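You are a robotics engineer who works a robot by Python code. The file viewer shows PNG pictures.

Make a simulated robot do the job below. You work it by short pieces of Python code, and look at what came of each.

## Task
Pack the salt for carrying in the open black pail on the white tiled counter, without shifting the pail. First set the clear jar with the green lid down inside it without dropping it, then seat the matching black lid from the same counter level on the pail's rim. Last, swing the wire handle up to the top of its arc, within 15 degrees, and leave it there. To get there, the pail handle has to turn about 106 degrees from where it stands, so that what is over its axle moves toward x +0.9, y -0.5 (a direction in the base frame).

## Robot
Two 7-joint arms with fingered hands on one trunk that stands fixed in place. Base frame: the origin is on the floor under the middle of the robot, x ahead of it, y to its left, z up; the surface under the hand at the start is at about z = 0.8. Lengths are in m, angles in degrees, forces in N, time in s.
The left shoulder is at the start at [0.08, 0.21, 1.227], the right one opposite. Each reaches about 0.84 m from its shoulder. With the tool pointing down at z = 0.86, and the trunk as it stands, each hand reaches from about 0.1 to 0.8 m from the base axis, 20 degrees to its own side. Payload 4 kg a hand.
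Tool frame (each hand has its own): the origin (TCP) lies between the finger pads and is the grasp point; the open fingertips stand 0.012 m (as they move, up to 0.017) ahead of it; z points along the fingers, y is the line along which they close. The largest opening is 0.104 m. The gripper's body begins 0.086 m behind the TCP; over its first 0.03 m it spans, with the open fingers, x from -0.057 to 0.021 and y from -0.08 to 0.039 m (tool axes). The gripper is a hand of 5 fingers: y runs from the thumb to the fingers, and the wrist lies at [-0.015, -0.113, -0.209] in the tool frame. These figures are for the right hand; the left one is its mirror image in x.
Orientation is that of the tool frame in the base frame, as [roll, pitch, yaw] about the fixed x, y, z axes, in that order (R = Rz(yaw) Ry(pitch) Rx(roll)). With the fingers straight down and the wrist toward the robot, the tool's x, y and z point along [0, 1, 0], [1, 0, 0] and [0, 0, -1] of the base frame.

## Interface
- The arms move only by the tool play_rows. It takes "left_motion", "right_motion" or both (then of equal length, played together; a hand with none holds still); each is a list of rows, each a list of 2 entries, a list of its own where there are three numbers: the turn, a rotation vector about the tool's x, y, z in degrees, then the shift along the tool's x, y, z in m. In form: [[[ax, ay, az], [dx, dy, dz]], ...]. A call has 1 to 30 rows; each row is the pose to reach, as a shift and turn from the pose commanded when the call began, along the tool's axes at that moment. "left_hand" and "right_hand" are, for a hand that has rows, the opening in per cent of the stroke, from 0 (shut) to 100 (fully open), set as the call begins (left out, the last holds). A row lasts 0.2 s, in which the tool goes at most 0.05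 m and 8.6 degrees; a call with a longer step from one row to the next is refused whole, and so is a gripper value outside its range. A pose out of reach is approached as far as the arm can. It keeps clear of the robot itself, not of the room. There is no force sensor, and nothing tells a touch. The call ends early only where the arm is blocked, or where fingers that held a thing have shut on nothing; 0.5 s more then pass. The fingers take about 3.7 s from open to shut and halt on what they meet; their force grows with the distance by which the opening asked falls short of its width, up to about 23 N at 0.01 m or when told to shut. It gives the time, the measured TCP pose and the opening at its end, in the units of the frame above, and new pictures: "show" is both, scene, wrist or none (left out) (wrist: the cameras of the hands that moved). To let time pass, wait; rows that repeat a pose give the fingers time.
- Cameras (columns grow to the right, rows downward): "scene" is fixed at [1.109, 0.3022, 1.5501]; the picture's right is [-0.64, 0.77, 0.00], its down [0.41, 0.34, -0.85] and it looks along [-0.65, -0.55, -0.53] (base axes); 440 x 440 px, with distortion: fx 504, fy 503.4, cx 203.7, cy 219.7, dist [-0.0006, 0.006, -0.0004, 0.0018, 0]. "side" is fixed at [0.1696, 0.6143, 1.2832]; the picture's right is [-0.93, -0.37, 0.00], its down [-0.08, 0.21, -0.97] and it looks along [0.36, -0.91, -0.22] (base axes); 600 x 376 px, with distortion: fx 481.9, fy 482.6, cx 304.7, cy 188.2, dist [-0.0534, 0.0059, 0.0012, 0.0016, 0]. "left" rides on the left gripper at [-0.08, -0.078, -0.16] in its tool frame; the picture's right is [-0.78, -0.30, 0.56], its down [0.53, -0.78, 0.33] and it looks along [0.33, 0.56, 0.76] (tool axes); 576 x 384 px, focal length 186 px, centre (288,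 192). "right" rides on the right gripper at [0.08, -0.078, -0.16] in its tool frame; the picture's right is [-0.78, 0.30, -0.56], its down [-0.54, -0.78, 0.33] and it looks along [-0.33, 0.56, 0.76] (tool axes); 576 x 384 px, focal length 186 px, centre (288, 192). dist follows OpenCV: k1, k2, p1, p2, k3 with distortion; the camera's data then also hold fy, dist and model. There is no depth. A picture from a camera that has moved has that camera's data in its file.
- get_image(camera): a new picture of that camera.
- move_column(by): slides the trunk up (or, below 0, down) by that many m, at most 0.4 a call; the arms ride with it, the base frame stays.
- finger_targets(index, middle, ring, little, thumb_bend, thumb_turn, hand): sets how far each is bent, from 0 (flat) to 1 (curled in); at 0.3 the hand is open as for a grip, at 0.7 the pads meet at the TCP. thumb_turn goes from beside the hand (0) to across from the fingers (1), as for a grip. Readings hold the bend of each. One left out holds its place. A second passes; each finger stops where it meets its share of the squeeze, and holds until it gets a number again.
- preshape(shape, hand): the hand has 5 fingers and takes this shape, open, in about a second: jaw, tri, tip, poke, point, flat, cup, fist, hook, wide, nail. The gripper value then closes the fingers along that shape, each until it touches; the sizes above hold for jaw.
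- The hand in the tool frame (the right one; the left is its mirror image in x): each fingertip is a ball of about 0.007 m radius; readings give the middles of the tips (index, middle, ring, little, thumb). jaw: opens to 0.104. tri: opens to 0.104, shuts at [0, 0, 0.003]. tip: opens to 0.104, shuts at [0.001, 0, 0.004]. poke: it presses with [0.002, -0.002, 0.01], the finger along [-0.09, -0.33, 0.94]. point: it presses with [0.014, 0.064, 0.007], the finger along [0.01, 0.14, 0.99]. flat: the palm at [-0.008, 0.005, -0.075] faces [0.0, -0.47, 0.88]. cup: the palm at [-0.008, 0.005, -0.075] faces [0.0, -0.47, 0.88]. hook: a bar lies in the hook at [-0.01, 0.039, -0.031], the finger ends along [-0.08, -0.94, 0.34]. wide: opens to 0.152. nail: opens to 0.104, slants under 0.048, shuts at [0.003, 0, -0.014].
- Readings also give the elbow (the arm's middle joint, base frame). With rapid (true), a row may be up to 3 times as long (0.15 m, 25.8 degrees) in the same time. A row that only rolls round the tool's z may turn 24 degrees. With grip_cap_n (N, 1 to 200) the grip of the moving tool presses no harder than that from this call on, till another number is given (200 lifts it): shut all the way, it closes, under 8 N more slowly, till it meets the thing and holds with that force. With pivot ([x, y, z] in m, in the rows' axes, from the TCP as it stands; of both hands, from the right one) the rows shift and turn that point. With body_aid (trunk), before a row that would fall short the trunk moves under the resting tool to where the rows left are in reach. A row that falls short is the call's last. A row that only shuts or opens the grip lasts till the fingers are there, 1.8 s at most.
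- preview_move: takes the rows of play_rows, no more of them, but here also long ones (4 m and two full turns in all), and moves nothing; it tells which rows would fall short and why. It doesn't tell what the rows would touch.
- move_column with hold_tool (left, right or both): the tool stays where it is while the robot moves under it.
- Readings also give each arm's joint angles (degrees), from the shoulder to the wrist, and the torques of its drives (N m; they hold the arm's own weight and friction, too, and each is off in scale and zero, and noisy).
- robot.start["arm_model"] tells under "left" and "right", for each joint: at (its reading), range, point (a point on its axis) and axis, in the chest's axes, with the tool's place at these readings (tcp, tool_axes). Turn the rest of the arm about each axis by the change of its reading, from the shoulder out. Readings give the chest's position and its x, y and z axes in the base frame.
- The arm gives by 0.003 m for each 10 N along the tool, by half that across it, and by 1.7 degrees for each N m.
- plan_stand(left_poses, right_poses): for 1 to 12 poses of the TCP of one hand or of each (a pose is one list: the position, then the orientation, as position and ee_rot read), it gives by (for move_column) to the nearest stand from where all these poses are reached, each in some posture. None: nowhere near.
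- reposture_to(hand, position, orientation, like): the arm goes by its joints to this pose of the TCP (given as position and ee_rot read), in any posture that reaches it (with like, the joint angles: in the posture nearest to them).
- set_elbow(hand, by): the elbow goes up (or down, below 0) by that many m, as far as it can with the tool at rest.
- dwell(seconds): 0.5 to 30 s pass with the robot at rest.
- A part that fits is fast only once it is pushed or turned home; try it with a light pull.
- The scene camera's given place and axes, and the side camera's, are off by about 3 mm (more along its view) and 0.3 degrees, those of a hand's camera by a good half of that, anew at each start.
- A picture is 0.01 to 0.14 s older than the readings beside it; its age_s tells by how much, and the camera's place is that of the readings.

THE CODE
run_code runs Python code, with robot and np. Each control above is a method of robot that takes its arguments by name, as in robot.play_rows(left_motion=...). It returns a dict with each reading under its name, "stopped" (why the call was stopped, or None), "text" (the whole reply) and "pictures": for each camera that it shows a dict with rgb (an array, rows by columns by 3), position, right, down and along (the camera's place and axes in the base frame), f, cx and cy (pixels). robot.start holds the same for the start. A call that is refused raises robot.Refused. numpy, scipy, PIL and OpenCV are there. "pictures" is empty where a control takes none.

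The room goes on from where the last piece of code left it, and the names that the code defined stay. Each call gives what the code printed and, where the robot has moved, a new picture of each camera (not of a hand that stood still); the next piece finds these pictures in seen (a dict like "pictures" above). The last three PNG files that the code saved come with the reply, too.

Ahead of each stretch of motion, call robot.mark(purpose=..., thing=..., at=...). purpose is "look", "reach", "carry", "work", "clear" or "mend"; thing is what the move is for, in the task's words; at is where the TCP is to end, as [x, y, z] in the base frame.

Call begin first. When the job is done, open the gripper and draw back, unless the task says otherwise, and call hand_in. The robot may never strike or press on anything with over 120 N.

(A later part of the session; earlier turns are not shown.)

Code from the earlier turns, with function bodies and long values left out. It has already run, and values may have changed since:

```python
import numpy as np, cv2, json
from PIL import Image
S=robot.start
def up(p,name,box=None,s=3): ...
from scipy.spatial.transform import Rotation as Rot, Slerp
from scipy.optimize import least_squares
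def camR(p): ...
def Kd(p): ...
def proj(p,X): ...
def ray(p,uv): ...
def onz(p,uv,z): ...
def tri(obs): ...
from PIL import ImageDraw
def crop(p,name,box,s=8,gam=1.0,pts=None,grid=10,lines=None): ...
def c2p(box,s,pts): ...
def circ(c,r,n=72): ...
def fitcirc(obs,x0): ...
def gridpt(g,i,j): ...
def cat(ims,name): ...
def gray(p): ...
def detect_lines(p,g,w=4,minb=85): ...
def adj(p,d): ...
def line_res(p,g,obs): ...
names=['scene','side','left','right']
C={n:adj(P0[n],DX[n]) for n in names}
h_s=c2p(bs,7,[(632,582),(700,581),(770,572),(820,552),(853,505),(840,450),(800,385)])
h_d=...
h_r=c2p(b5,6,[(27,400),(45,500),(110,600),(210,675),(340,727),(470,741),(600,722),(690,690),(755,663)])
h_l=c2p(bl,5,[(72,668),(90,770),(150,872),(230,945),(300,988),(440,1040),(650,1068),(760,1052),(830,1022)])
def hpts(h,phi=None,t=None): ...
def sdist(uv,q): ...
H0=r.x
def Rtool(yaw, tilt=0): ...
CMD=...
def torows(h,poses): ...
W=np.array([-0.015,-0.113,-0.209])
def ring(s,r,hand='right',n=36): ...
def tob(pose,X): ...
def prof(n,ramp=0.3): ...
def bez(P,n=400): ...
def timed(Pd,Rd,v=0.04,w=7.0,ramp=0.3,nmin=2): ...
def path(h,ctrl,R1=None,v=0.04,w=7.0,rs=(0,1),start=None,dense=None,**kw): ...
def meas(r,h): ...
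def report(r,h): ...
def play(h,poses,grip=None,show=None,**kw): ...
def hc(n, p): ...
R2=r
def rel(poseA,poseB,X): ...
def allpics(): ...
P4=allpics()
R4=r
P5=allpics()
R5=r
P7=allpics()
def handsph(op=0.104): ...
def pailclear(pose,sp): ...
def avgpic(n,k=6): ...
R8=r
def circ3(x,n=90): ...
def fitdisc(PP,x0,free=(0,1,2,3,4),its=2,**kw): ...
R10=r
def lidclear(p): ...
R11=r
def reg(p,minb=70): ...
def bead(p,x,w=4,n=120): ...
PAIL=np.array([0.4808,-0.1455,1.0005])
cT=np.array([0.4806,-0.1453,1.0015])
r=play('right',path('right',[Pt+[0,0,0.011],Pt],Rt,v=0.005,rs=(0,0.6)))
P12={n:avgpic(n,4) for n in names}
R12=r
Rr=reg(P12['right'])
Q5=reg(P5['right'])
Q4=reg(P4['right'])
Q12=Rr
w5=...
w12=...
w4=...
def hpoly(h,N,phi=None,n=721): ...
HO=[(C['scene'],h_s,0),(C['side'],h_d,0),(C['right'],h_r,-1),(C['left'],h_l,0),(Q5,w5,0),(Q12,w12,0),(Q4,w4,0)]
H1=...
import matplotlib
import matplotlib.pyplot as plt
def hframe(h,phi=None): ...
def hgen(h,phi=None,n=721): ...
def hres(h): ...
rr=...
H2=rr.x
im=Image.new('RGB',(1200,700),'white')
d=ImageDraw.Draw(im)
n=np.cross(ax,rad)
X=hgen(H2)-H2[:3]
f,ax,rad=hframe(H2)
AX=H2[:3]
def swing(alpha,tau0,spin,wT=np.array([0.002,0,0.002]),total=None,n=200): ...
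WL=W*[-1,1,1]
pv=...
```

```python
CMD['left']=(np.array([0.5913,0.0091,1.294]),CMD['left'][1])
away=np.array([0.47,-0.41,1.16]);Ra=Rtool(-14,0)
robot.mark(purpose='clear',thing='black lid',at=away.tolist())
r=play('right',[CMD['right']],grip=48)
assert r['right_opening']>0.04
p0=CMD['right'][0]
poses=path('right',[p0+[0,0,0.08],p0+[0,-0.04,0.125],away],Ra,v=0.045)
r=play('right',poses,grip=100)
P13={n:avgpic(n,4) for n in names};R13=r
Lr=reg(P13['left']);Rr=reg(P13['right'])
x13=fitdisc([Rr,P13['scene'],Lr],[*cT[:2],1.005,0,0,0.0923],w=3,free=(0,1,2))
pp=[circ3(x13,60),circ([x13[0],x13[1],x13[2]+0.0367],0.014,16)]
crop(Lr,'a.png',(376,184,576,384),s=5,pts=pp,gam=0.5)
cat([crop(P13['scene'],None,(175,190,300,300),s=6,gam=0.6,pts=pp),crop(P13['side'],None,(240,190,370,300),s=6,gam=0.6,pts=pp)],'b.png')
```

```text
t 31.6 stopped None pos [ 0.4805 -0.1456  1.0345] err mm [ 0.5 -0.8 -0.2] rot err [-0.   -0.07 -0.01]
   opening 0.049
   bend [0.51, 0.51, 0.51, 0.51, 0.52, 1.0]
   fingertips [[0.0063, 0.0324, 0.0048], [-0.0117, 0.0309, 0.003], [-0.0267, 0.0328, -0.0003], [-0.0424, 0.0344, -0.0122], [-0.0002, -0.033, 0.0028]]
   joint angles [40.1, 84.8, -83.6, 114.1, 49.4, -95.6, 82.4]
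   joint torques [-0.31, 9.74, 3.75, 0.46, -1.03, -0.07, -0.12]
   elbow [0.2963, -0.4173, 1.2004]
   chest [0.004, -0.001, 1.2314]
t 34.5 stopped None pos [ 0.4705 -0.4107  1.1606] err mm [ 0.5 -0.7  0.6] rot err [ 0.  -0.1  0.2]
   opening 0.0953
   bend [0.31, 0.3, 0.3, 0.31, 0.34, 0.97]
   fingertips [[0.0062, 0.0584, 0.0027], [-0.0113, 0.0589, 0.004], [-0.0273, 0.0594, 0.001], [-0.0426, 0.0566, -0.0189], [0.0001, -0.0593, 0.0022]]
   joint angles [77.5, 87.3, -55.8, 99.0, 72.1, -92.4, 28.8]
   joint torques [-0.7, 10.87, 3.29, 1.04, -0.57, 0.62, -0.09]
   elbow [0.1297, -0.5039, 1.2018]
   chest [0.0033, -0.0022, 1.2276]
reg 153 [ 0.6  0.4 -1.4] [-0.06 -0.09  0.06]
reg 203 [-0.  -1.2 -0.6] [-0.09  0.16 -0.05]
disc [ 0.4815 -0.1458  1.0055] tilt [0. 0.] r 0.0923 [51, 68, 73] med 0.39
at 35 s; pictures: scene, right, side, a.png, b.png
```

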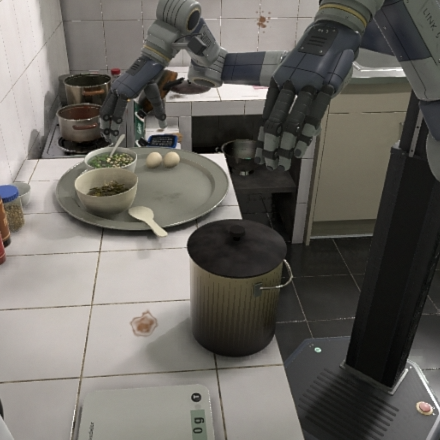

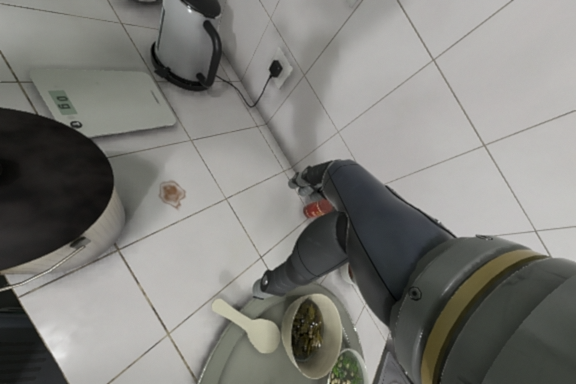

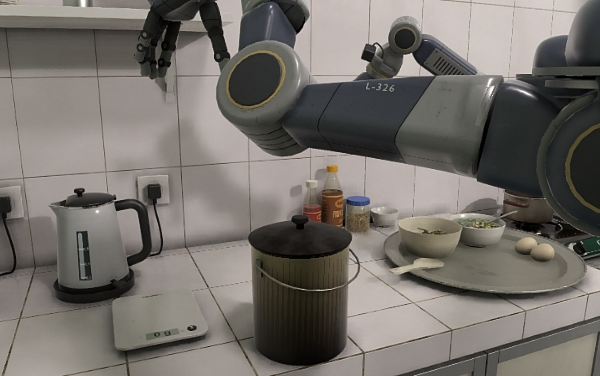

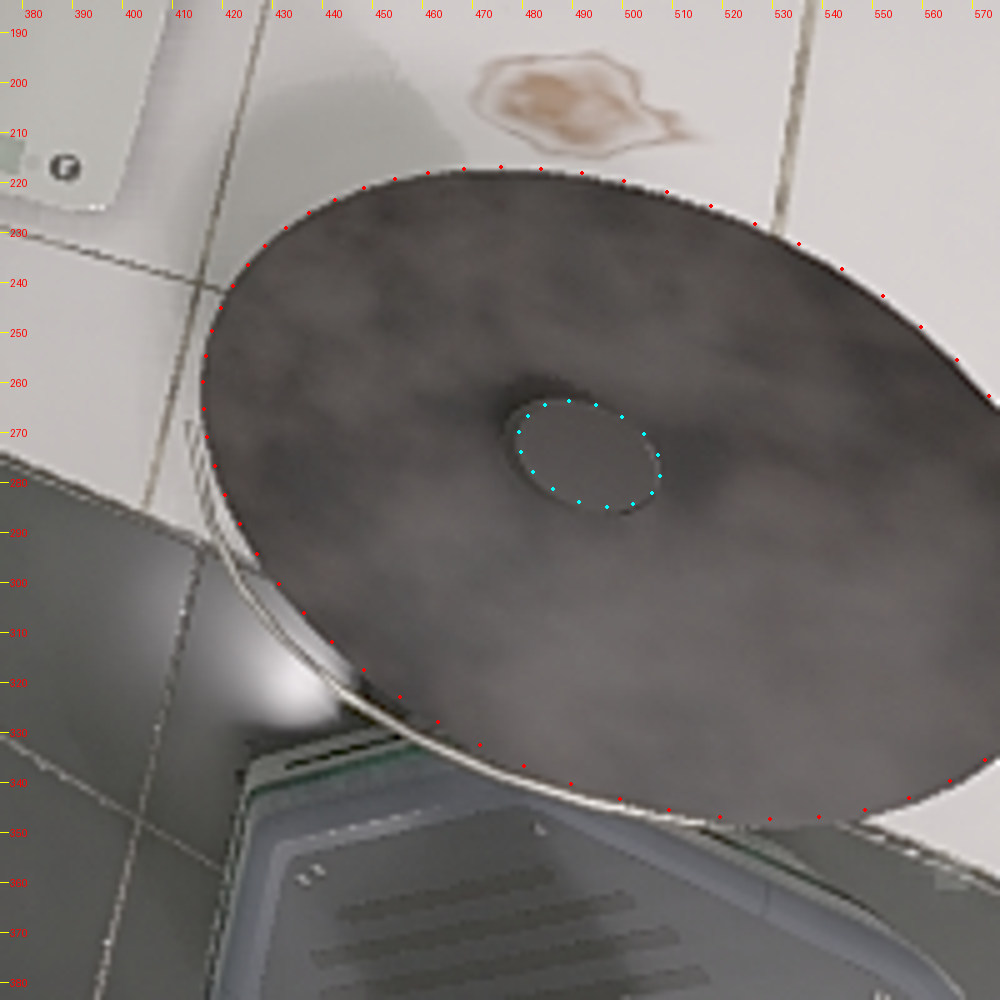

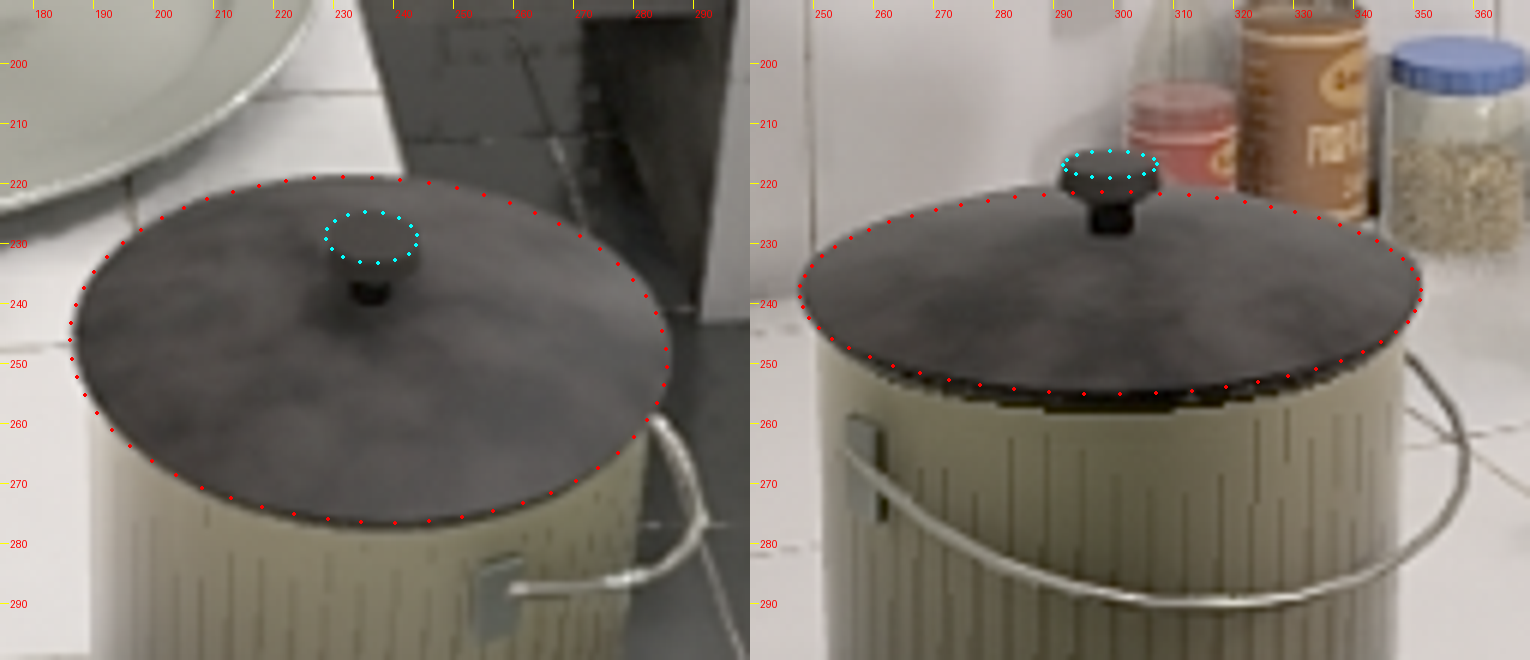

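```python
ALPHA,TAU,SPIN=12,-60,-68
Ps,Rs=swing(ALPHA,TAU,SPIN)
Rh=Rs[0];pre=Ps[0]-0.028*Rh[:,2]
p0=CMD['left'][0]
poses=path('left',[[0.47,0.02,1.2],pre-0.06*Rh[:,2]+[0,0,0.015],pre],Rh,v=0.035,w=6.5,rs=(0,0.95))
def mir(sp):s=sp.copy();s[:,0]*=-1;return s
cl=[pailclear(q,mir(handsph(max(0.02,0.104-0.028*0.2*i)))) for i,q in enumerate(poses)]
for q,c in zip(poses,cl):print(np.round(q[0],3),c)
pv=robot.preview_move(left_motion=torows('left',poses+[(Ps[k],Rs[k]) for k in(0,30,60,90,120,150,175,199)]))['text'];print(pv)
assert pv.startswith('every row') and min(c[0] for c in cl)>0.012
robot.mark(purpose='reach',thing='wire handle',at=Ps[0].tolist())
r=play('left',poses,grip=18)
P14={n:avgpic(n,4) for n in names};R14=r
tips=tob(meas(r,'left'),np.array(r['left_fingertips']));print(tips)
pp=[hgen(H2)[::12],tips]
crop(P14['left'],'a.png',(200,130,400,310),s=5,pts=pp,gam=0.5)
cat([crop(P14['scene'],None,(240,220,360,330),s=6,gam=0.6,pts=pp),crop(P14['side'],None,(250,220,380,330),s=6,gam=0.6,pts=pp)],'b.png')
```

```text
[0.587 0.009 1.291] (np.float64(0.285), 4)
[0.575 0.01  1.281] (np.float64(0.274), 4)
[0.558 0.011 1.266] (np.float64(0.257), 4)
[0.536 0.01  1.245] (np.float64(0.234), 4)
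[0.513 0.008 1.222] (np.float64(0.208), 4)
[0.492 0.005 1.199] (np.float64(0.184), 4)
[0.473 0.002 1.177] (np.float64(0.162), 4)
[ 0.456 -0.002  1.155] (np.float64(0.141), 4)
[ 0.439 -0.006  1.132] (np.float64(0.121), 4)
[ 0.423 -0.012  1.109] (np.float64(0.102), 4)
[ 0.407 -0.018  1.084] (np.float64(0.085), 4)
[ 0.392 -0.026  1.056] (np.float64(0.071), 4)
[ 0.379 -0.035  1.027] (np.float64(0.051), 0)
[ 0.371 -0.045  1.   ] (np.float64(0.036), 0)
[ 0.37  -0.055  0.978] (np.float64(0.03), 0)
[ 0.375 -0.062  0.966] (np.float64(0.024), 1)
[ 0.377 -0.064  0.962] (np.float64(0.02), 1)
every row is in reach
left fingertips at the last pose, as now bent (base frame): [[0.537, -0.153, 1.108], [0.546, -0.139, 1.104], [0.553, -0.123, 1.104], [0.553, -0.102, 1.117], [0.439, -0.106, 1.065]]
t 42.0 stopped None pos [ 0.3771 -0.0624  0.9627] err mm [-0.3  1.5  0.5] rot err [-0.31 -0.03  0.25]
   opening 0.0197
   bend [0.63, 0.63, 0.63, 0.62, 0.63, 1.0]
   fingertips [[-0.0058, 0.016, 0.0038], [0.0108, 0.0158, 0.0038], [0.0266, 0.0172, -0.0003], [0.0425, 0.0184, -0.0109], [0.0002, -0.0174, 0.0029]]
   joint angles [69.4, 36.3, -143.0, 111.2, -91.7, -39.5, 109.4]
   joint torques [0.46, 1.4, 1.75, 6.35, -0.78, -0.43, 0.03]
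   elbow [0.1369, 0.3916, 0.9952]
   chest [0.0024, 0.0007, 1.2266]
[[ 0.38161044 -0.07459852  0.97431603]
 [ 0.39205555 -0.06172632  0.9752139 ]
 [ 0.39971436 -0.04788427  0.97947421]
 [ 0.40287222 -0.03047038  0.98678137]
 [ 0.37318944 -0.05754734  0.94619639]]
at 43 s; pictures: scene, left, side, a.png, b.png
```

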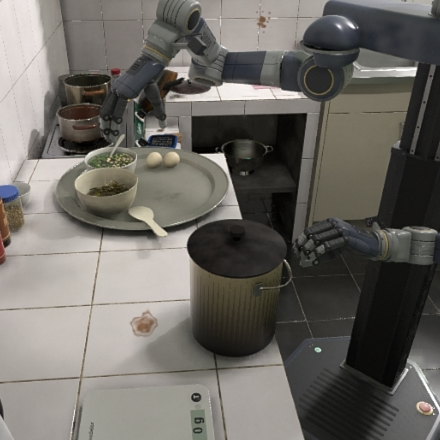

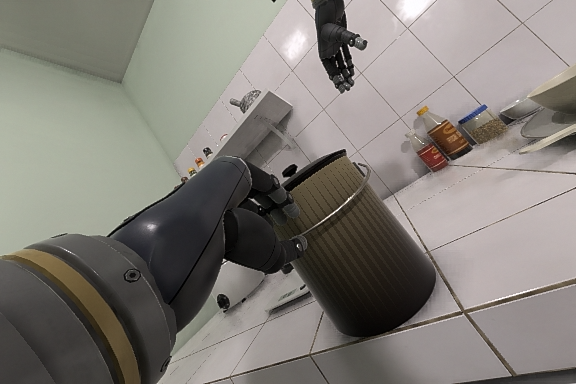

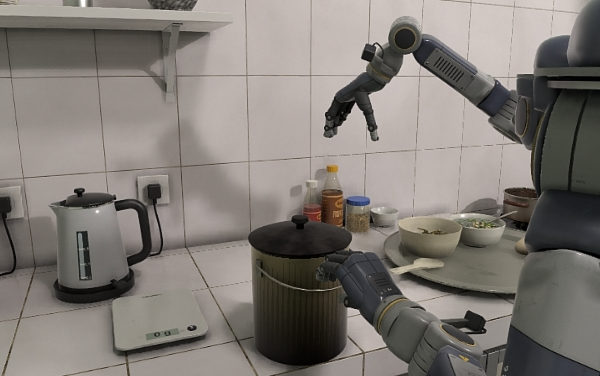

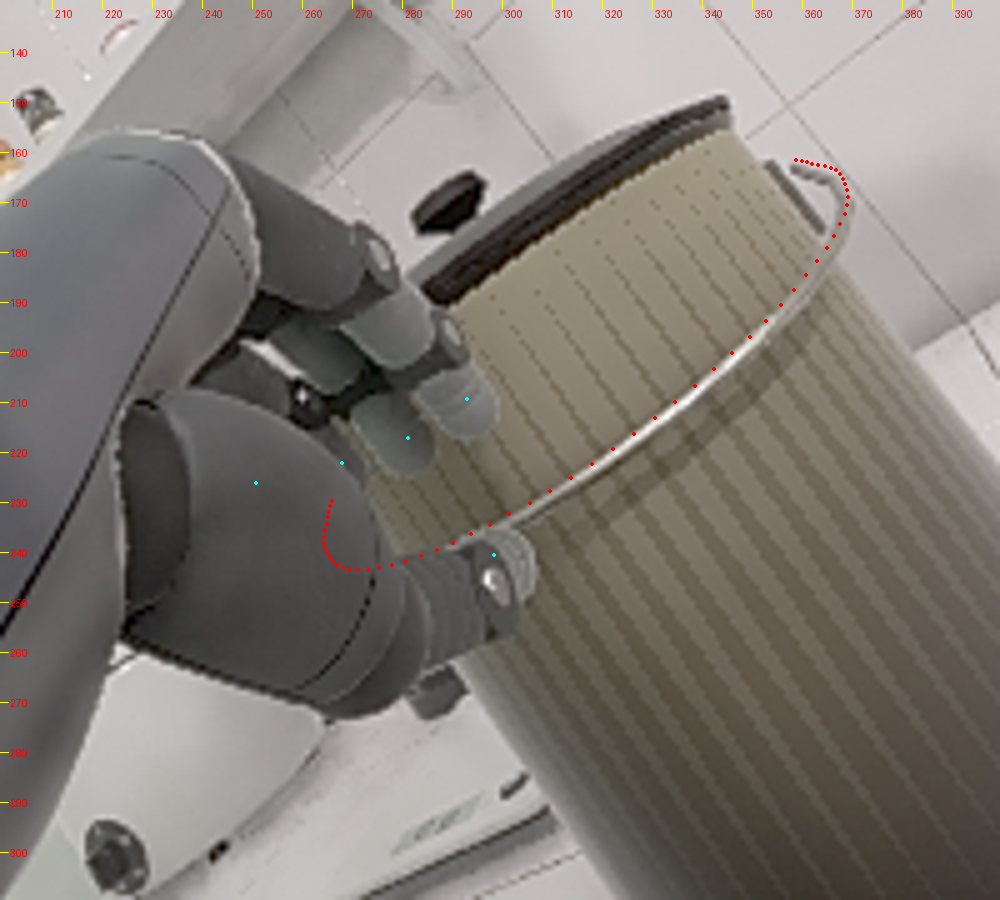

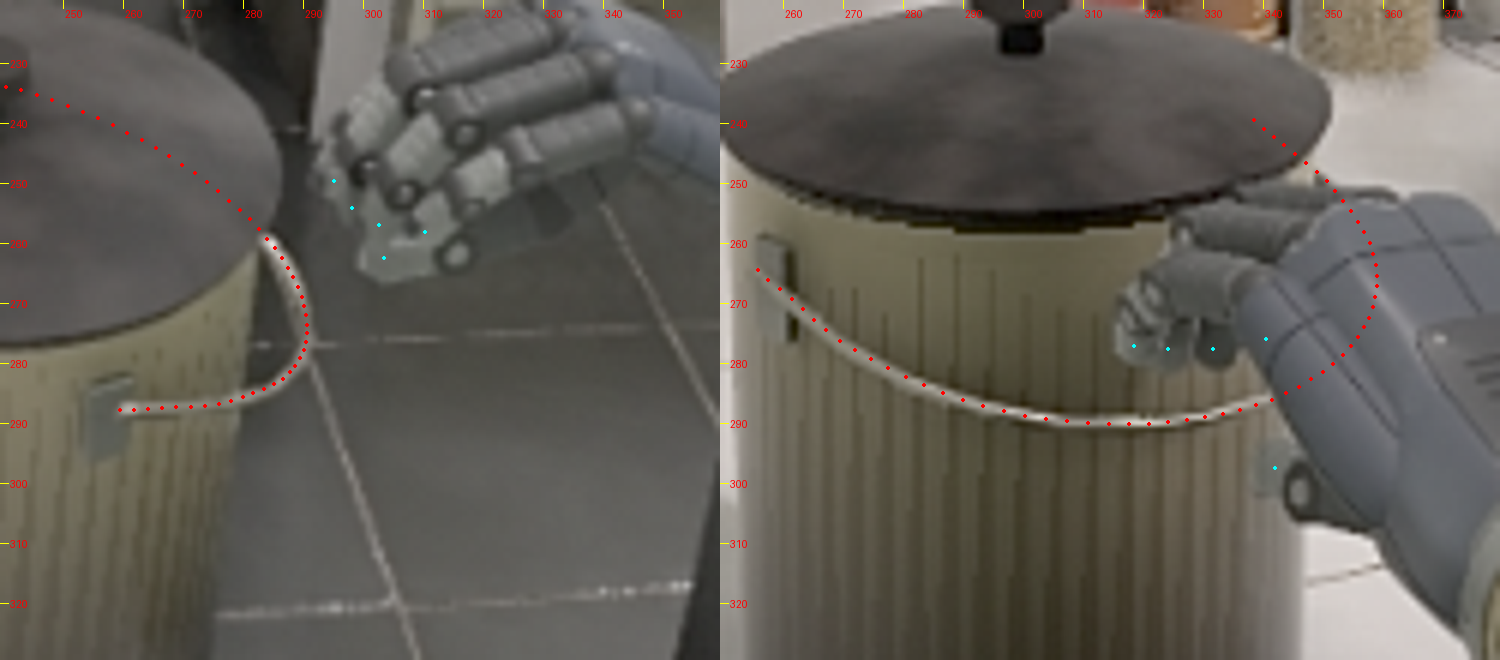

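```python
CMD['left']=(CMD['left'][0]+[0,0.0007,0.0003],CMD['left'][1])
robot.mark(purpose='reach',thing='wire handle',at=Ps[0].tolist())
r=play('left',path('left',[Ps[0]],Rh,v=0.01),grip=13)
P15={n:avgpic(n,4) for n in names};R15=r
tips=tob(meas(r,'left'),np.array(r['left_fingertips']));print(tips,np.linalg.norm(tips[:,:2]-PAIL[:2],axis=1))
pp=[hgen(H2)[::12],tips]
crop(P15['left'],'a.png',(220,140,380,290),s=6,pts=pp,gam=0.5)
cat([crop(P15['scene'],None,(250,230,330,310),s=9,gam=0.6,pts=pp),crop(P15['side'],None,(290,245,370,325),s=9,gam=0.6,pts=pp)],'b.png')
```

```text
t 44.0 stopped None pos [ 0.3967 -0.0788  0.9476] err mm [ 0.  -0.2 -0.7] rot err [-0.2   0.06  0.21]
   opening 0.0135
   bend [0.65, 0.65, 0.65, 0.65, 0.65, 1.0]
   fingertips [[-0.0072, 0.0137, 0.0034], [0.0106, 0.0135, 0.0041], [0.0273, 0.0144, -0.0007], [0.0434, 0.0158, -0.0123], [0.0004, -0.0142, 0.0024]]
   joint angles [66.5, 31.7, -137.4, 105.5, -93.9, -36.0, 111.5]
   joint torques [0.4, 1.04, 2.06, 6.42, -0.87, -0.47, 0.1]
   elbow [0.1344, 0.3694, 0.9791]
   chest [0.0025, 0.0005, 1.2261]
[[ 0.39928417 -0.09105046  0.95731278]
 [ 0.41094931 -0.07760056  0.95794111]
 [ 0.41849816 -0.06250759  0.96217867]
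 [ 0.42113792 -0.0444883   0.97018286]
 [ 0.39365584 -0.07466552  0.93413898]] [0.09802848 0.09741382 0.10377505 0.1173155  0.1123015 ]
at 45 s; pictures: scene, left, side, a.png, b.png
```

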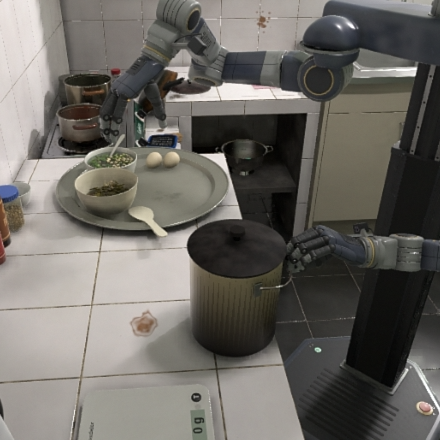

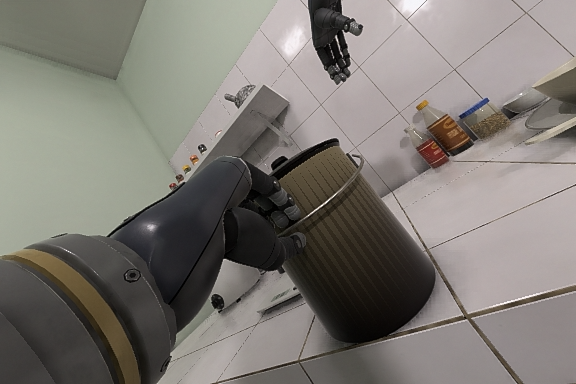

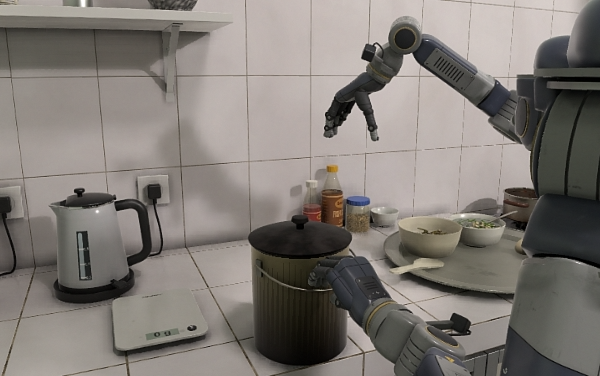

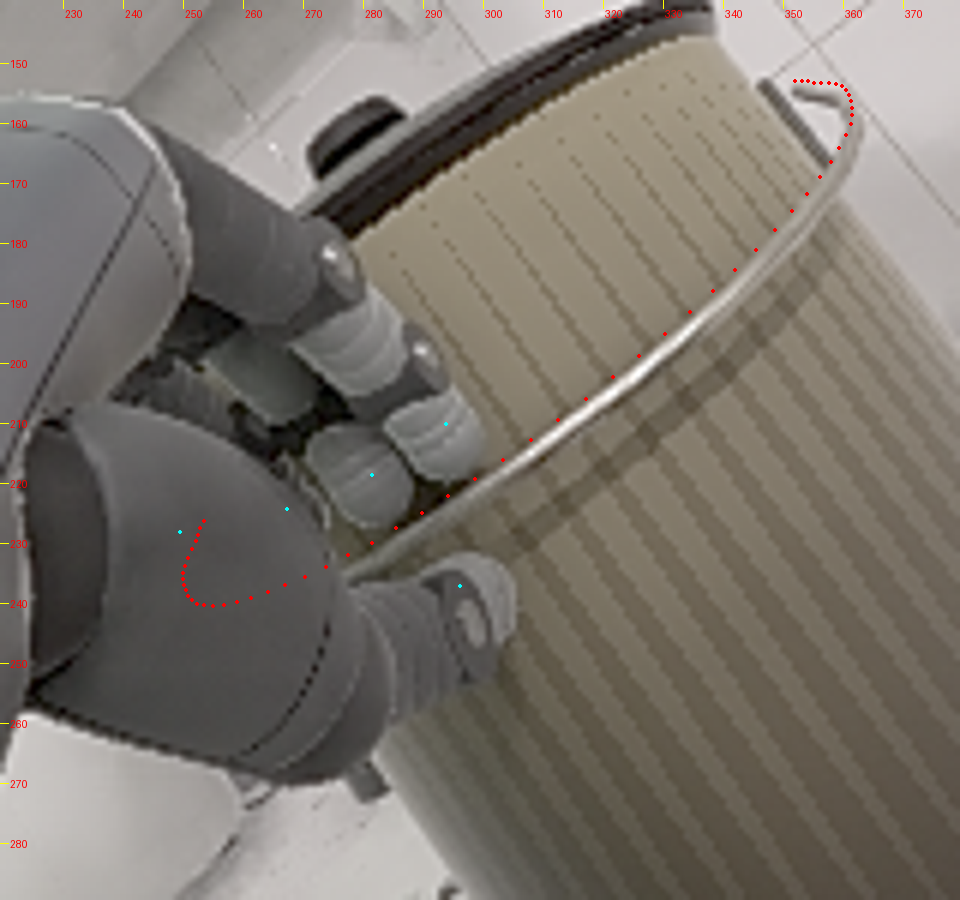

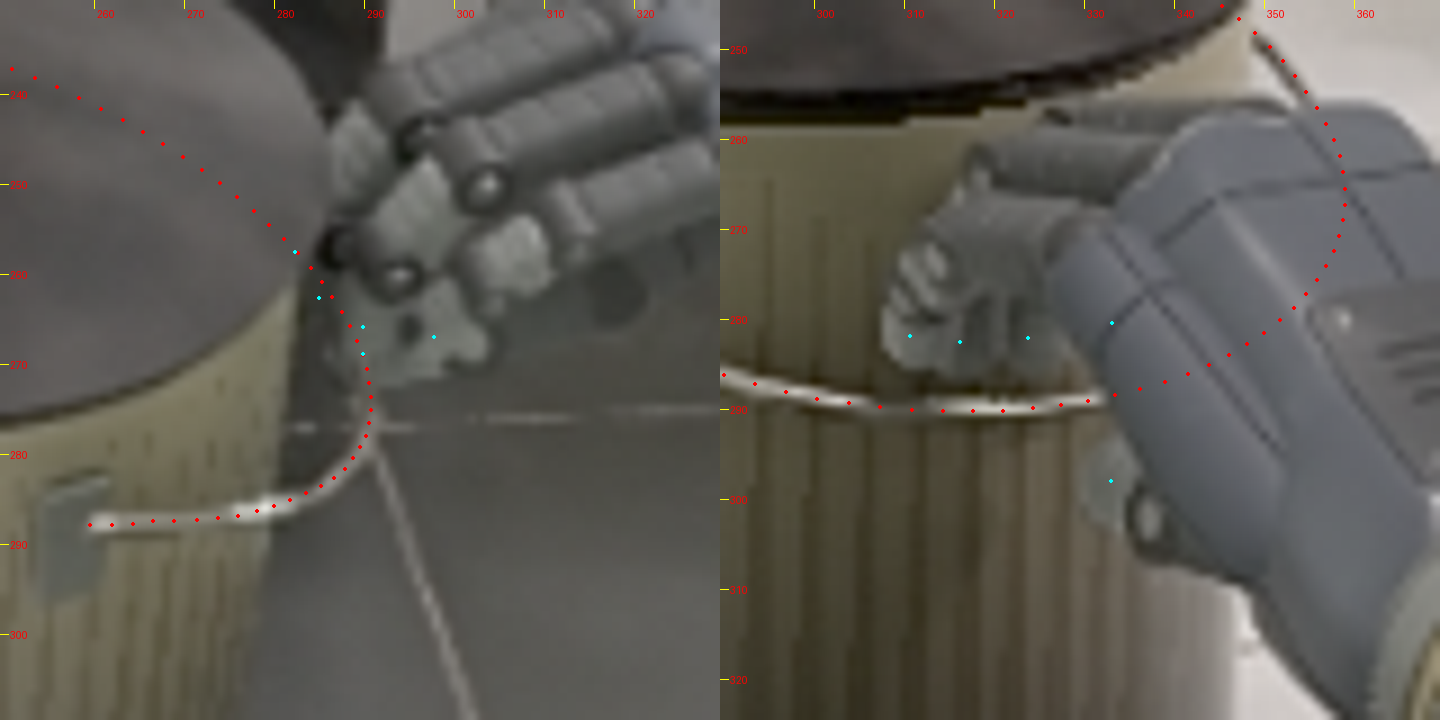

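```python
r=play('left',[CMD['left']],grip=0,grip_cap_n=4,show='wrist')
crop(hc('left',r['pictures']['left']),'c.png',(220,140,380,290),s=6,gam=0.5)
robot.mark(purpose='work',thing='wire handle',at=Ps[-1].tolist())
K1=60
poses=timed(Ps[:K1+1],Rot.from_matrix(Rs[:K1+1]),v=0.011,w=5)
print(len(poses));pv=robot.preview_move(left_motion=torows('left',poses))['text'];assert pv.startswith('every row'),pv
r=play('left',poses)
def hcheck(r,k):
    P={n:avgpic(n,3) for n in names}
    tips=tob(meas(r,'left'),np.array(r['left_fingertips']))
    pp=[hgen(H2,H2[4]*(1-k/199))[::20],tips,circ3(x13,40),circ([0.4813,-0.1467,0.804],0.0884,40)]
    crop(P['left'],'a.png',(200,130,420,330),s=5,pts=pp,gam=0.5)
    cat([crop(P['scene'],None,(175,170,325,365),s=5,gam=0.6,pts=pp),crop(P['side'],None,(235,170,385,370),s=5,gam=0.6,pts=pp)],'b.png')
    return P
P16=hcheck(r,K1);R16=r
```

```text
t 48.2 stopped None pos [ 0.3968 -0.078   0.9491] err mm [0.1 0.6 0.8] rot err [-0.3   0.11  0.29]
   opening 0.0
   bend [0.68, 0.69, 0.7, 0.72, 0.69, 1.0]
   fingertips [[-0.0072, 0.0067, 0.0051], [0.0103, 0.0074, 0.0041], [0.028, 0.0059, 0.0012], [0.0421, 0.0025, -0.0135], [-0.0002, -0.0079, 0.0027]]
   joint angles [66.6, 31.8, -137.5, 105.7, -93.8, -36.1, 111.3]
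   joint torques [0.38, 1.67, 1.6, 4.32, -0.29, -0.01, 0.12]
   elbow [0.1325, 0.3721, 0.9807]
   chest [0.002, 0.0006, 1.2262]
8
t 50.3 stopped None pos [ 0.396  -0.0788  1.0095] err mm [-0.5 -0.4  1. ] rot err [-0.09 -0.    0.15]
   opening 0.0
   bend [0.71, 0.7, 0.71, 0.71, 0.71, 1.0]
   fingertips [[-0.0064, 0.0055, 0.0033], [0.0112, 0.0061, 0.0028], [0.0281, 0.0034, 0.0], [0.0419, 0.0044, -0.0133], [0.0005, -0.0064, 0.0021]]
   joint angles [59.5, 32.2, -122.2, 121.9, -39.5, -36.8, 67.6]
   joint torques [0.71, 0.77, 2.04, 5.58, -0.88, 0.7, 0.12]
   elbow [0.1527, 0.3622, 0.9774]
   chest [0.0025, 0.0005, 1.2267]
at 51 s; pictures: scene, left, side, c.png, a.png, b.png
```

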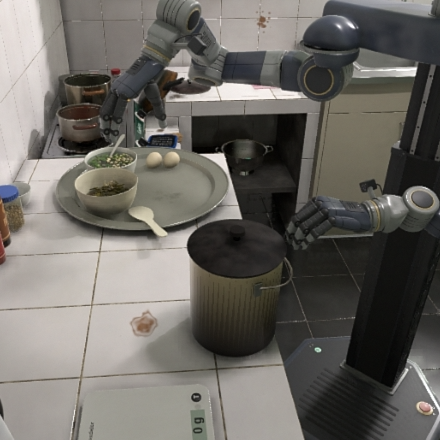

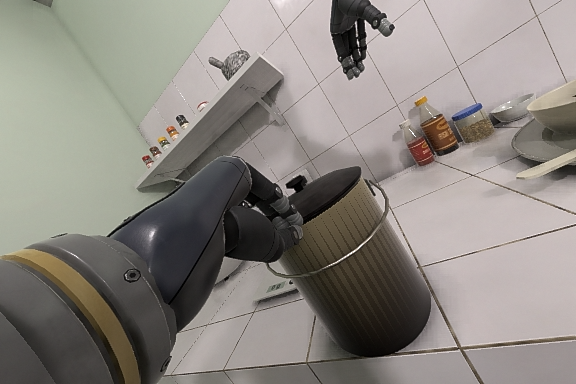

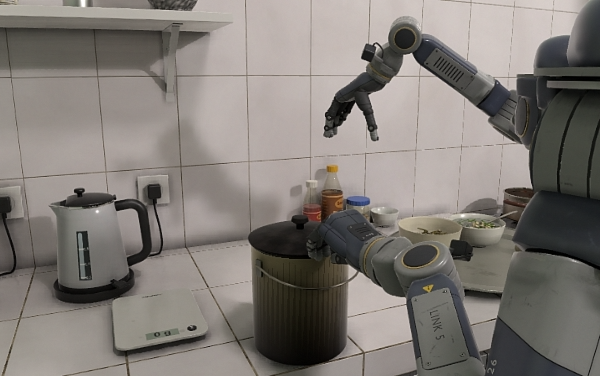

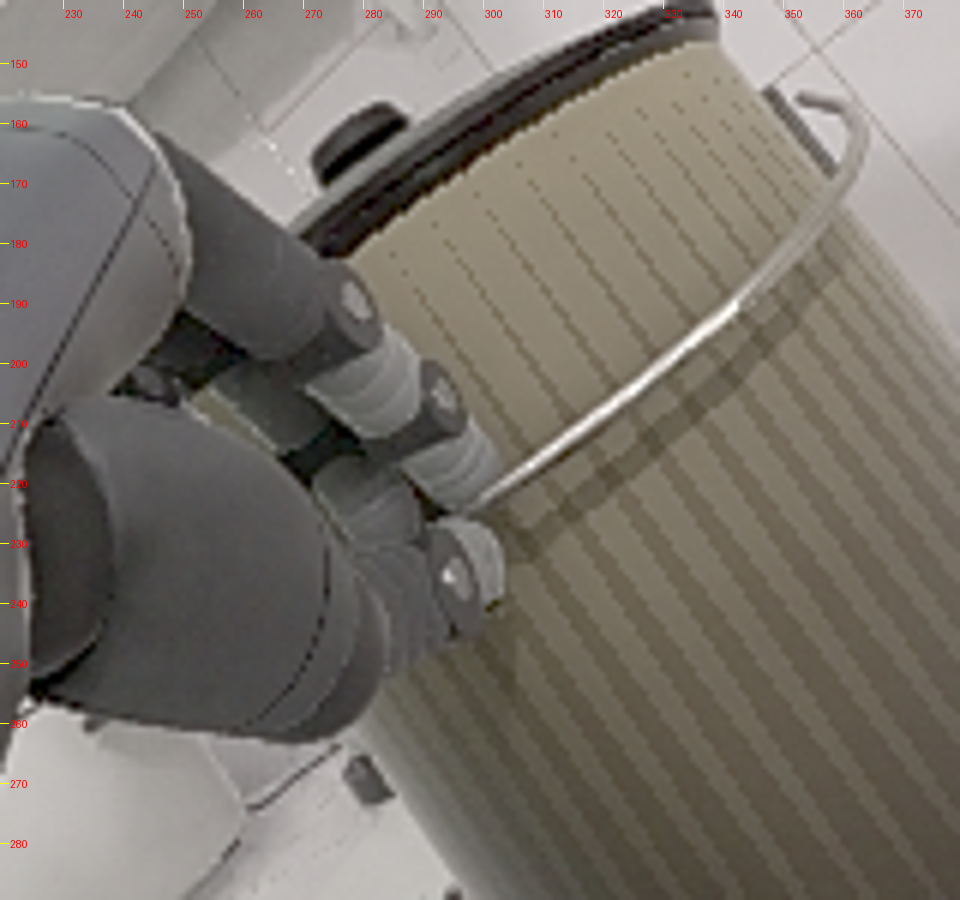

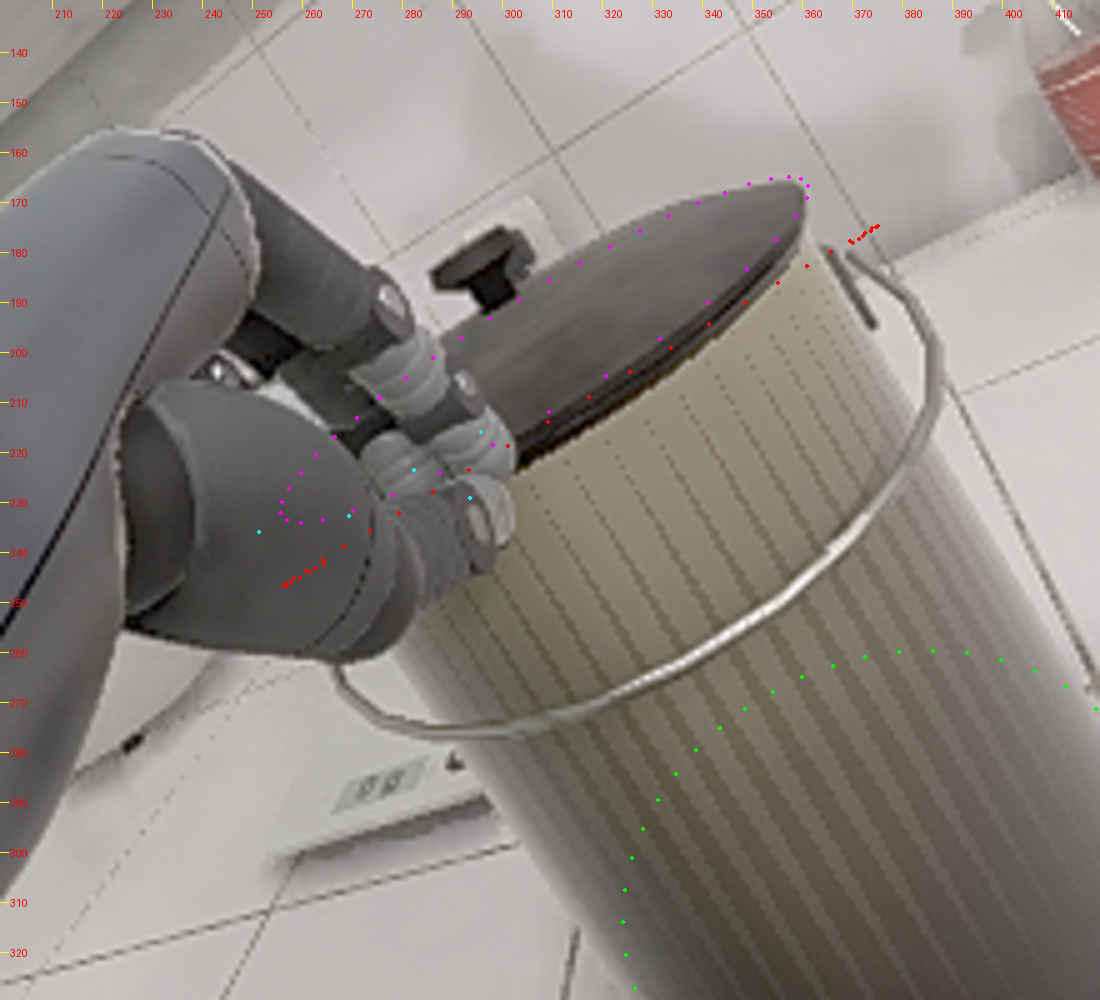

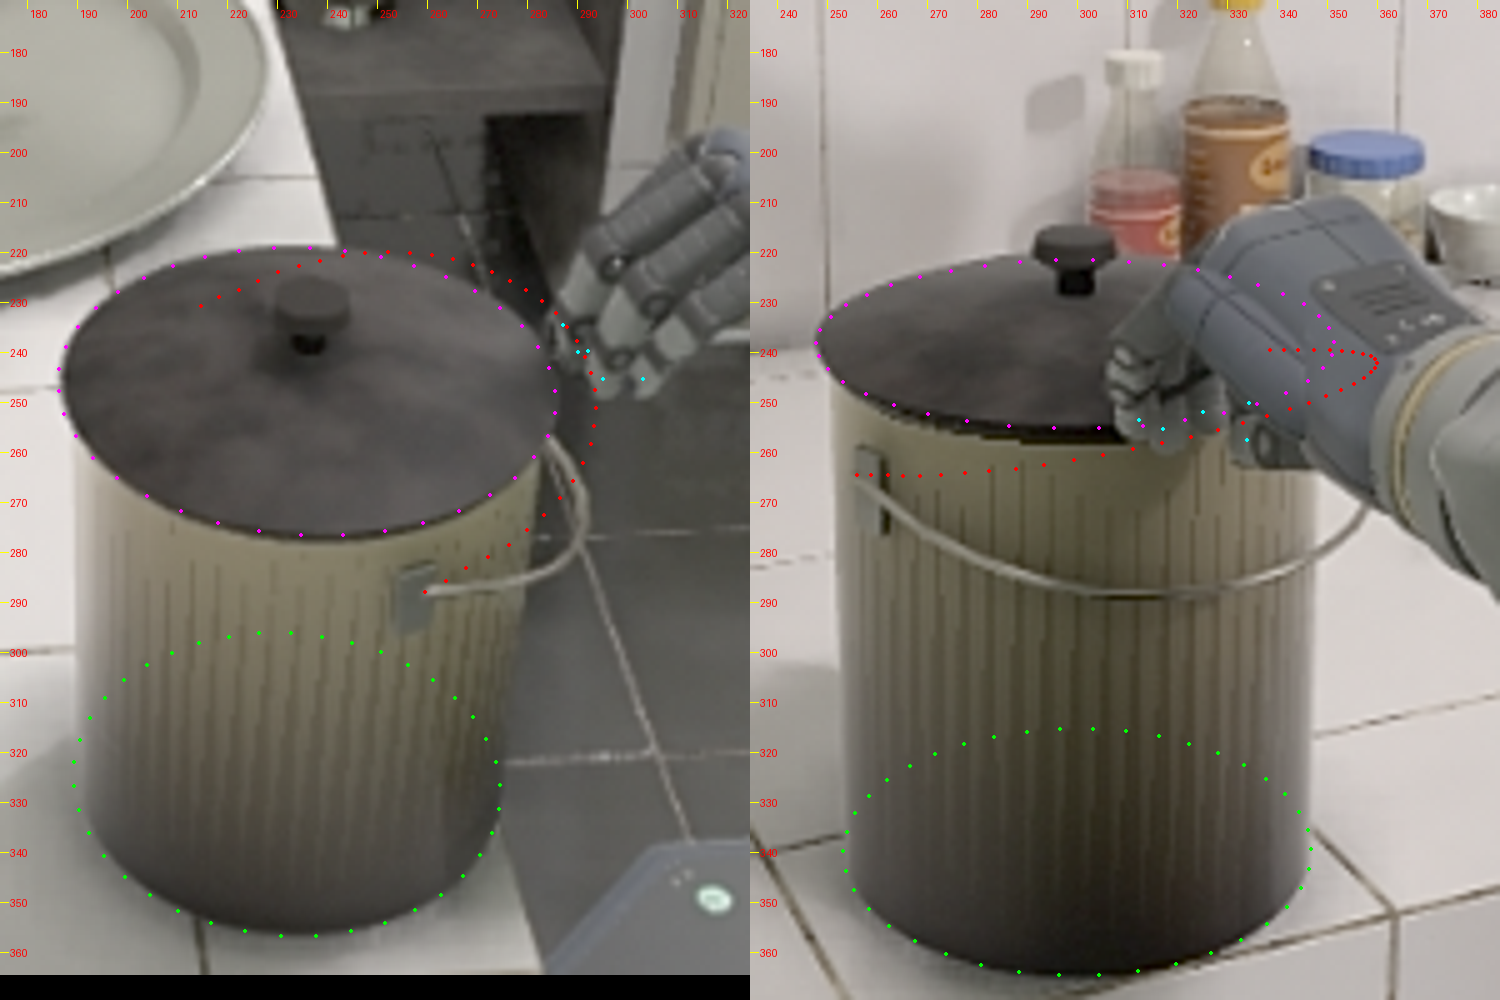

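```python
def shift(pa,pb,box):
    a=gray(pa)[box[1]:box[3],box[0]:box[2]].astype(np.float32);b=gray(pb)[box[1]:box[3],box[0]:box[2]].astype(np.float32)
    M=np.eye(2,3,dtype=np.float32);cc,M=cv2.findTransformECC(a,b,M,cv2.MOTION_TRANSLATION,(3,100,1e-6),None,1);return np.round(M[:,2],2),round(cc,3)
def moved(P):
    print('side base',shift(P13['side'],P['side'],(245,335,300,370)),'side knob',shift(P13['side'],P['side'],(285,210,302,232)),'scene base',shift(P13['scene'],P['scene'],(188,330,270,362)),'scene lid',shift(P13['scene'],P['scene'],(182,215,235,275)))
moved(P16)
print('since start',shift(C['side'],P16['side'],(245,335,300,370)),shift(C['scene'],P16['scene'],(188,330,270,362)))
bx=(235,170,385,370)
w16=c2p(bx,5,[(900-750,517),(960-750,551),(1030-750,579),(1130-750,595),(1220-750,588),(1290-750,566),(1345-750,535)])
for ph in(103,104,105,106,107):
    uv=proj(P16['side'],hgen(H2,np.radians(ph)));print(ph,np.round([sdist(uv,np.array(q)) for q in w16],1))
def swing2(alpha,tau0,tau1,phi0,wT,n=200,hold=0.25,phi1=0):
    Wp=hgen(H2,np.radians(phi0));i=int(round((90-alpha)*4));w=Wp[i];t=Wp[i-24]-Wp[i+24];t/=np.linalg.norm(t)
    y=np.cross(t,[0,0,1]);y/=np.linalg.norm(y);z=np.cross(t,y)
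    R0=np.c_[t,y,z]@Rot.from_rotvec([np.radians(tau0),0,0]).as_matrix()
    U=np.linspace(0,1,n);g=np.cumsum(np.clip((U-hold)/0.25,0,1));g/=g[-1];Ps=[];Rs=[]
    for u,gg in zip(U,g):
        Q=Rot.from_rotvec(ax*np.radians(phi0-phi1)*u).as_matrix()
        R=Q@R0@Rot.from_rotvec([np.radians((tau1-tau0)*gg-(phi0-phi1)*u),0,0]).as_matrix()
        Ps.append(AX+Q@(w-AX)-R@wT);Rs.append(R)
    return np.array(Ps),np.array(Rs)
def tipsph(h):
    return np.array([[-0.0065,h,0.0035,.007],[0.011,h,0.0035,.007],[0.028,h,0,.007],[0.042,h,-0.012,.007],[0,-h-0.001,0.0025,.0085],
      [-0.0065,h+0.011,-0.008,.008],[0.011,h+0.013,-0.006,.008],[0.011,h+0.03,-0.02,.009],[0.028,h+0.014,-0.008,.008],[0,-h-0.01,-0.012,.009]])
def bodyclear(pose,sp):
    X=tob(pose,sp[:,:3]);rr=np.linalg.norm(X[:,:2]-PAIL[:2],axis=1)
    d1=np.hypot(np.maximum(rr-0.088,0),np.maximum(X[:,2]-1.0,0));d2=np.hypot(rr-0.0915,X[:,2]-1.005)-0.001;d3=np.hypot(rr-0.0884,X[:,2]-1.0004)-0.003
    d=np.minimum(np.minimum(d1,d2),d3)-sp[:,3];return round(float(d.min()),4),int(d.argmin())
for tau0 in(-75,-82,-90):
    Ps2,Rs2=swing2(12,tau0,-30,105.3,np.array([0.002,0,0.0]))
    print(tau0,[bodyclear((Ps2[k],Rs2[k]),tipsph(0.0075)) for k in range(0,100,8)])
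    seq=[(Ps2[0]-0.028*Rs2[0][:,2],Rs2[0])]+[(Ps2[k],Rs2[k]) for k in(0,30,60,90,120,150,175,199)]
    print(robot.preview_move(left_motion=torows('left',seq))['text'].split('\n')[:-1])
crop(P16['scene'],'a.png',(270,200,345,270),s=12,gam=0.6,pts=[tob(meas(R16,'left'),np.array(R16['left_fingertips']))])
crop(P16['right'],'b.png',(0,100,150,320),s=4,gam=0.6)
```

```text
side base (array([0.44, 0.73], dtype=float32), 0.953) side knob (array([0.01, 0.01], dtype=float32), 1.0) scene base (array([0.56, 0.14], dtype=float32), 0.973) scene lid (array([-0.,  0.], dtype=float32), 1.0)
since start (array([0.45, 0.72], dtype=float32), 0.953) (array([0.57, 0.16], dtype=float32), 0.972)
103 [1.2 1.  1.3 1.4 0.9 0.  0.3]
104 [ 1.   0.5  0.6  0.6 -0.  -0.8 -0.2]
105 [ 0.8  0.1 -0.1 -0.3 -0.9 -1.6 -0.7]
106 [ 0.6 -0.3 -0.7 -1.1 -1.8 -2.3 -1.2]
107 [ 0.4 -0.8 -1.4 -1.9 -2.7 -3.1 -1.5]
-75 [(0.0064, 0), (0.0082, 1), (0.0093, 1), (0.01, 1), (0.0101, 1), (0.007, 0), (0.0041, 0), (0.0039, 1), (0.0035, 4), (0.0025, 4), (0.0057, 4), (0.0113, 4), (0.0177, 4)]
['every row is in reach']
-82 [(0.0072, 0), (0.009, 1), (0.0102, 1), (0.0108, 1), (0.0109, 1), (0.0076, 0), (0.0049, 0), (0.0049, 1), (0.0024, 4), (0.0016, 4), (0.0053, 4), (0.0111, 4), (0.0172, 9)]
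['every row is in reach']
-90 [(0.0074, 4), (0.0091, 4), (0.0104, 4), (0.011, 4), (0.011, 4), (0.0085, 1), (0.0059, 0), (0.0049, 4), (0.0012, 4), (0.0008, 4), (0.0051, 4), (0.0111, 4), (0.0148, 9)]
['every row is in reach']
at 53 s; pictures: scene, side, a.png, b.png
```

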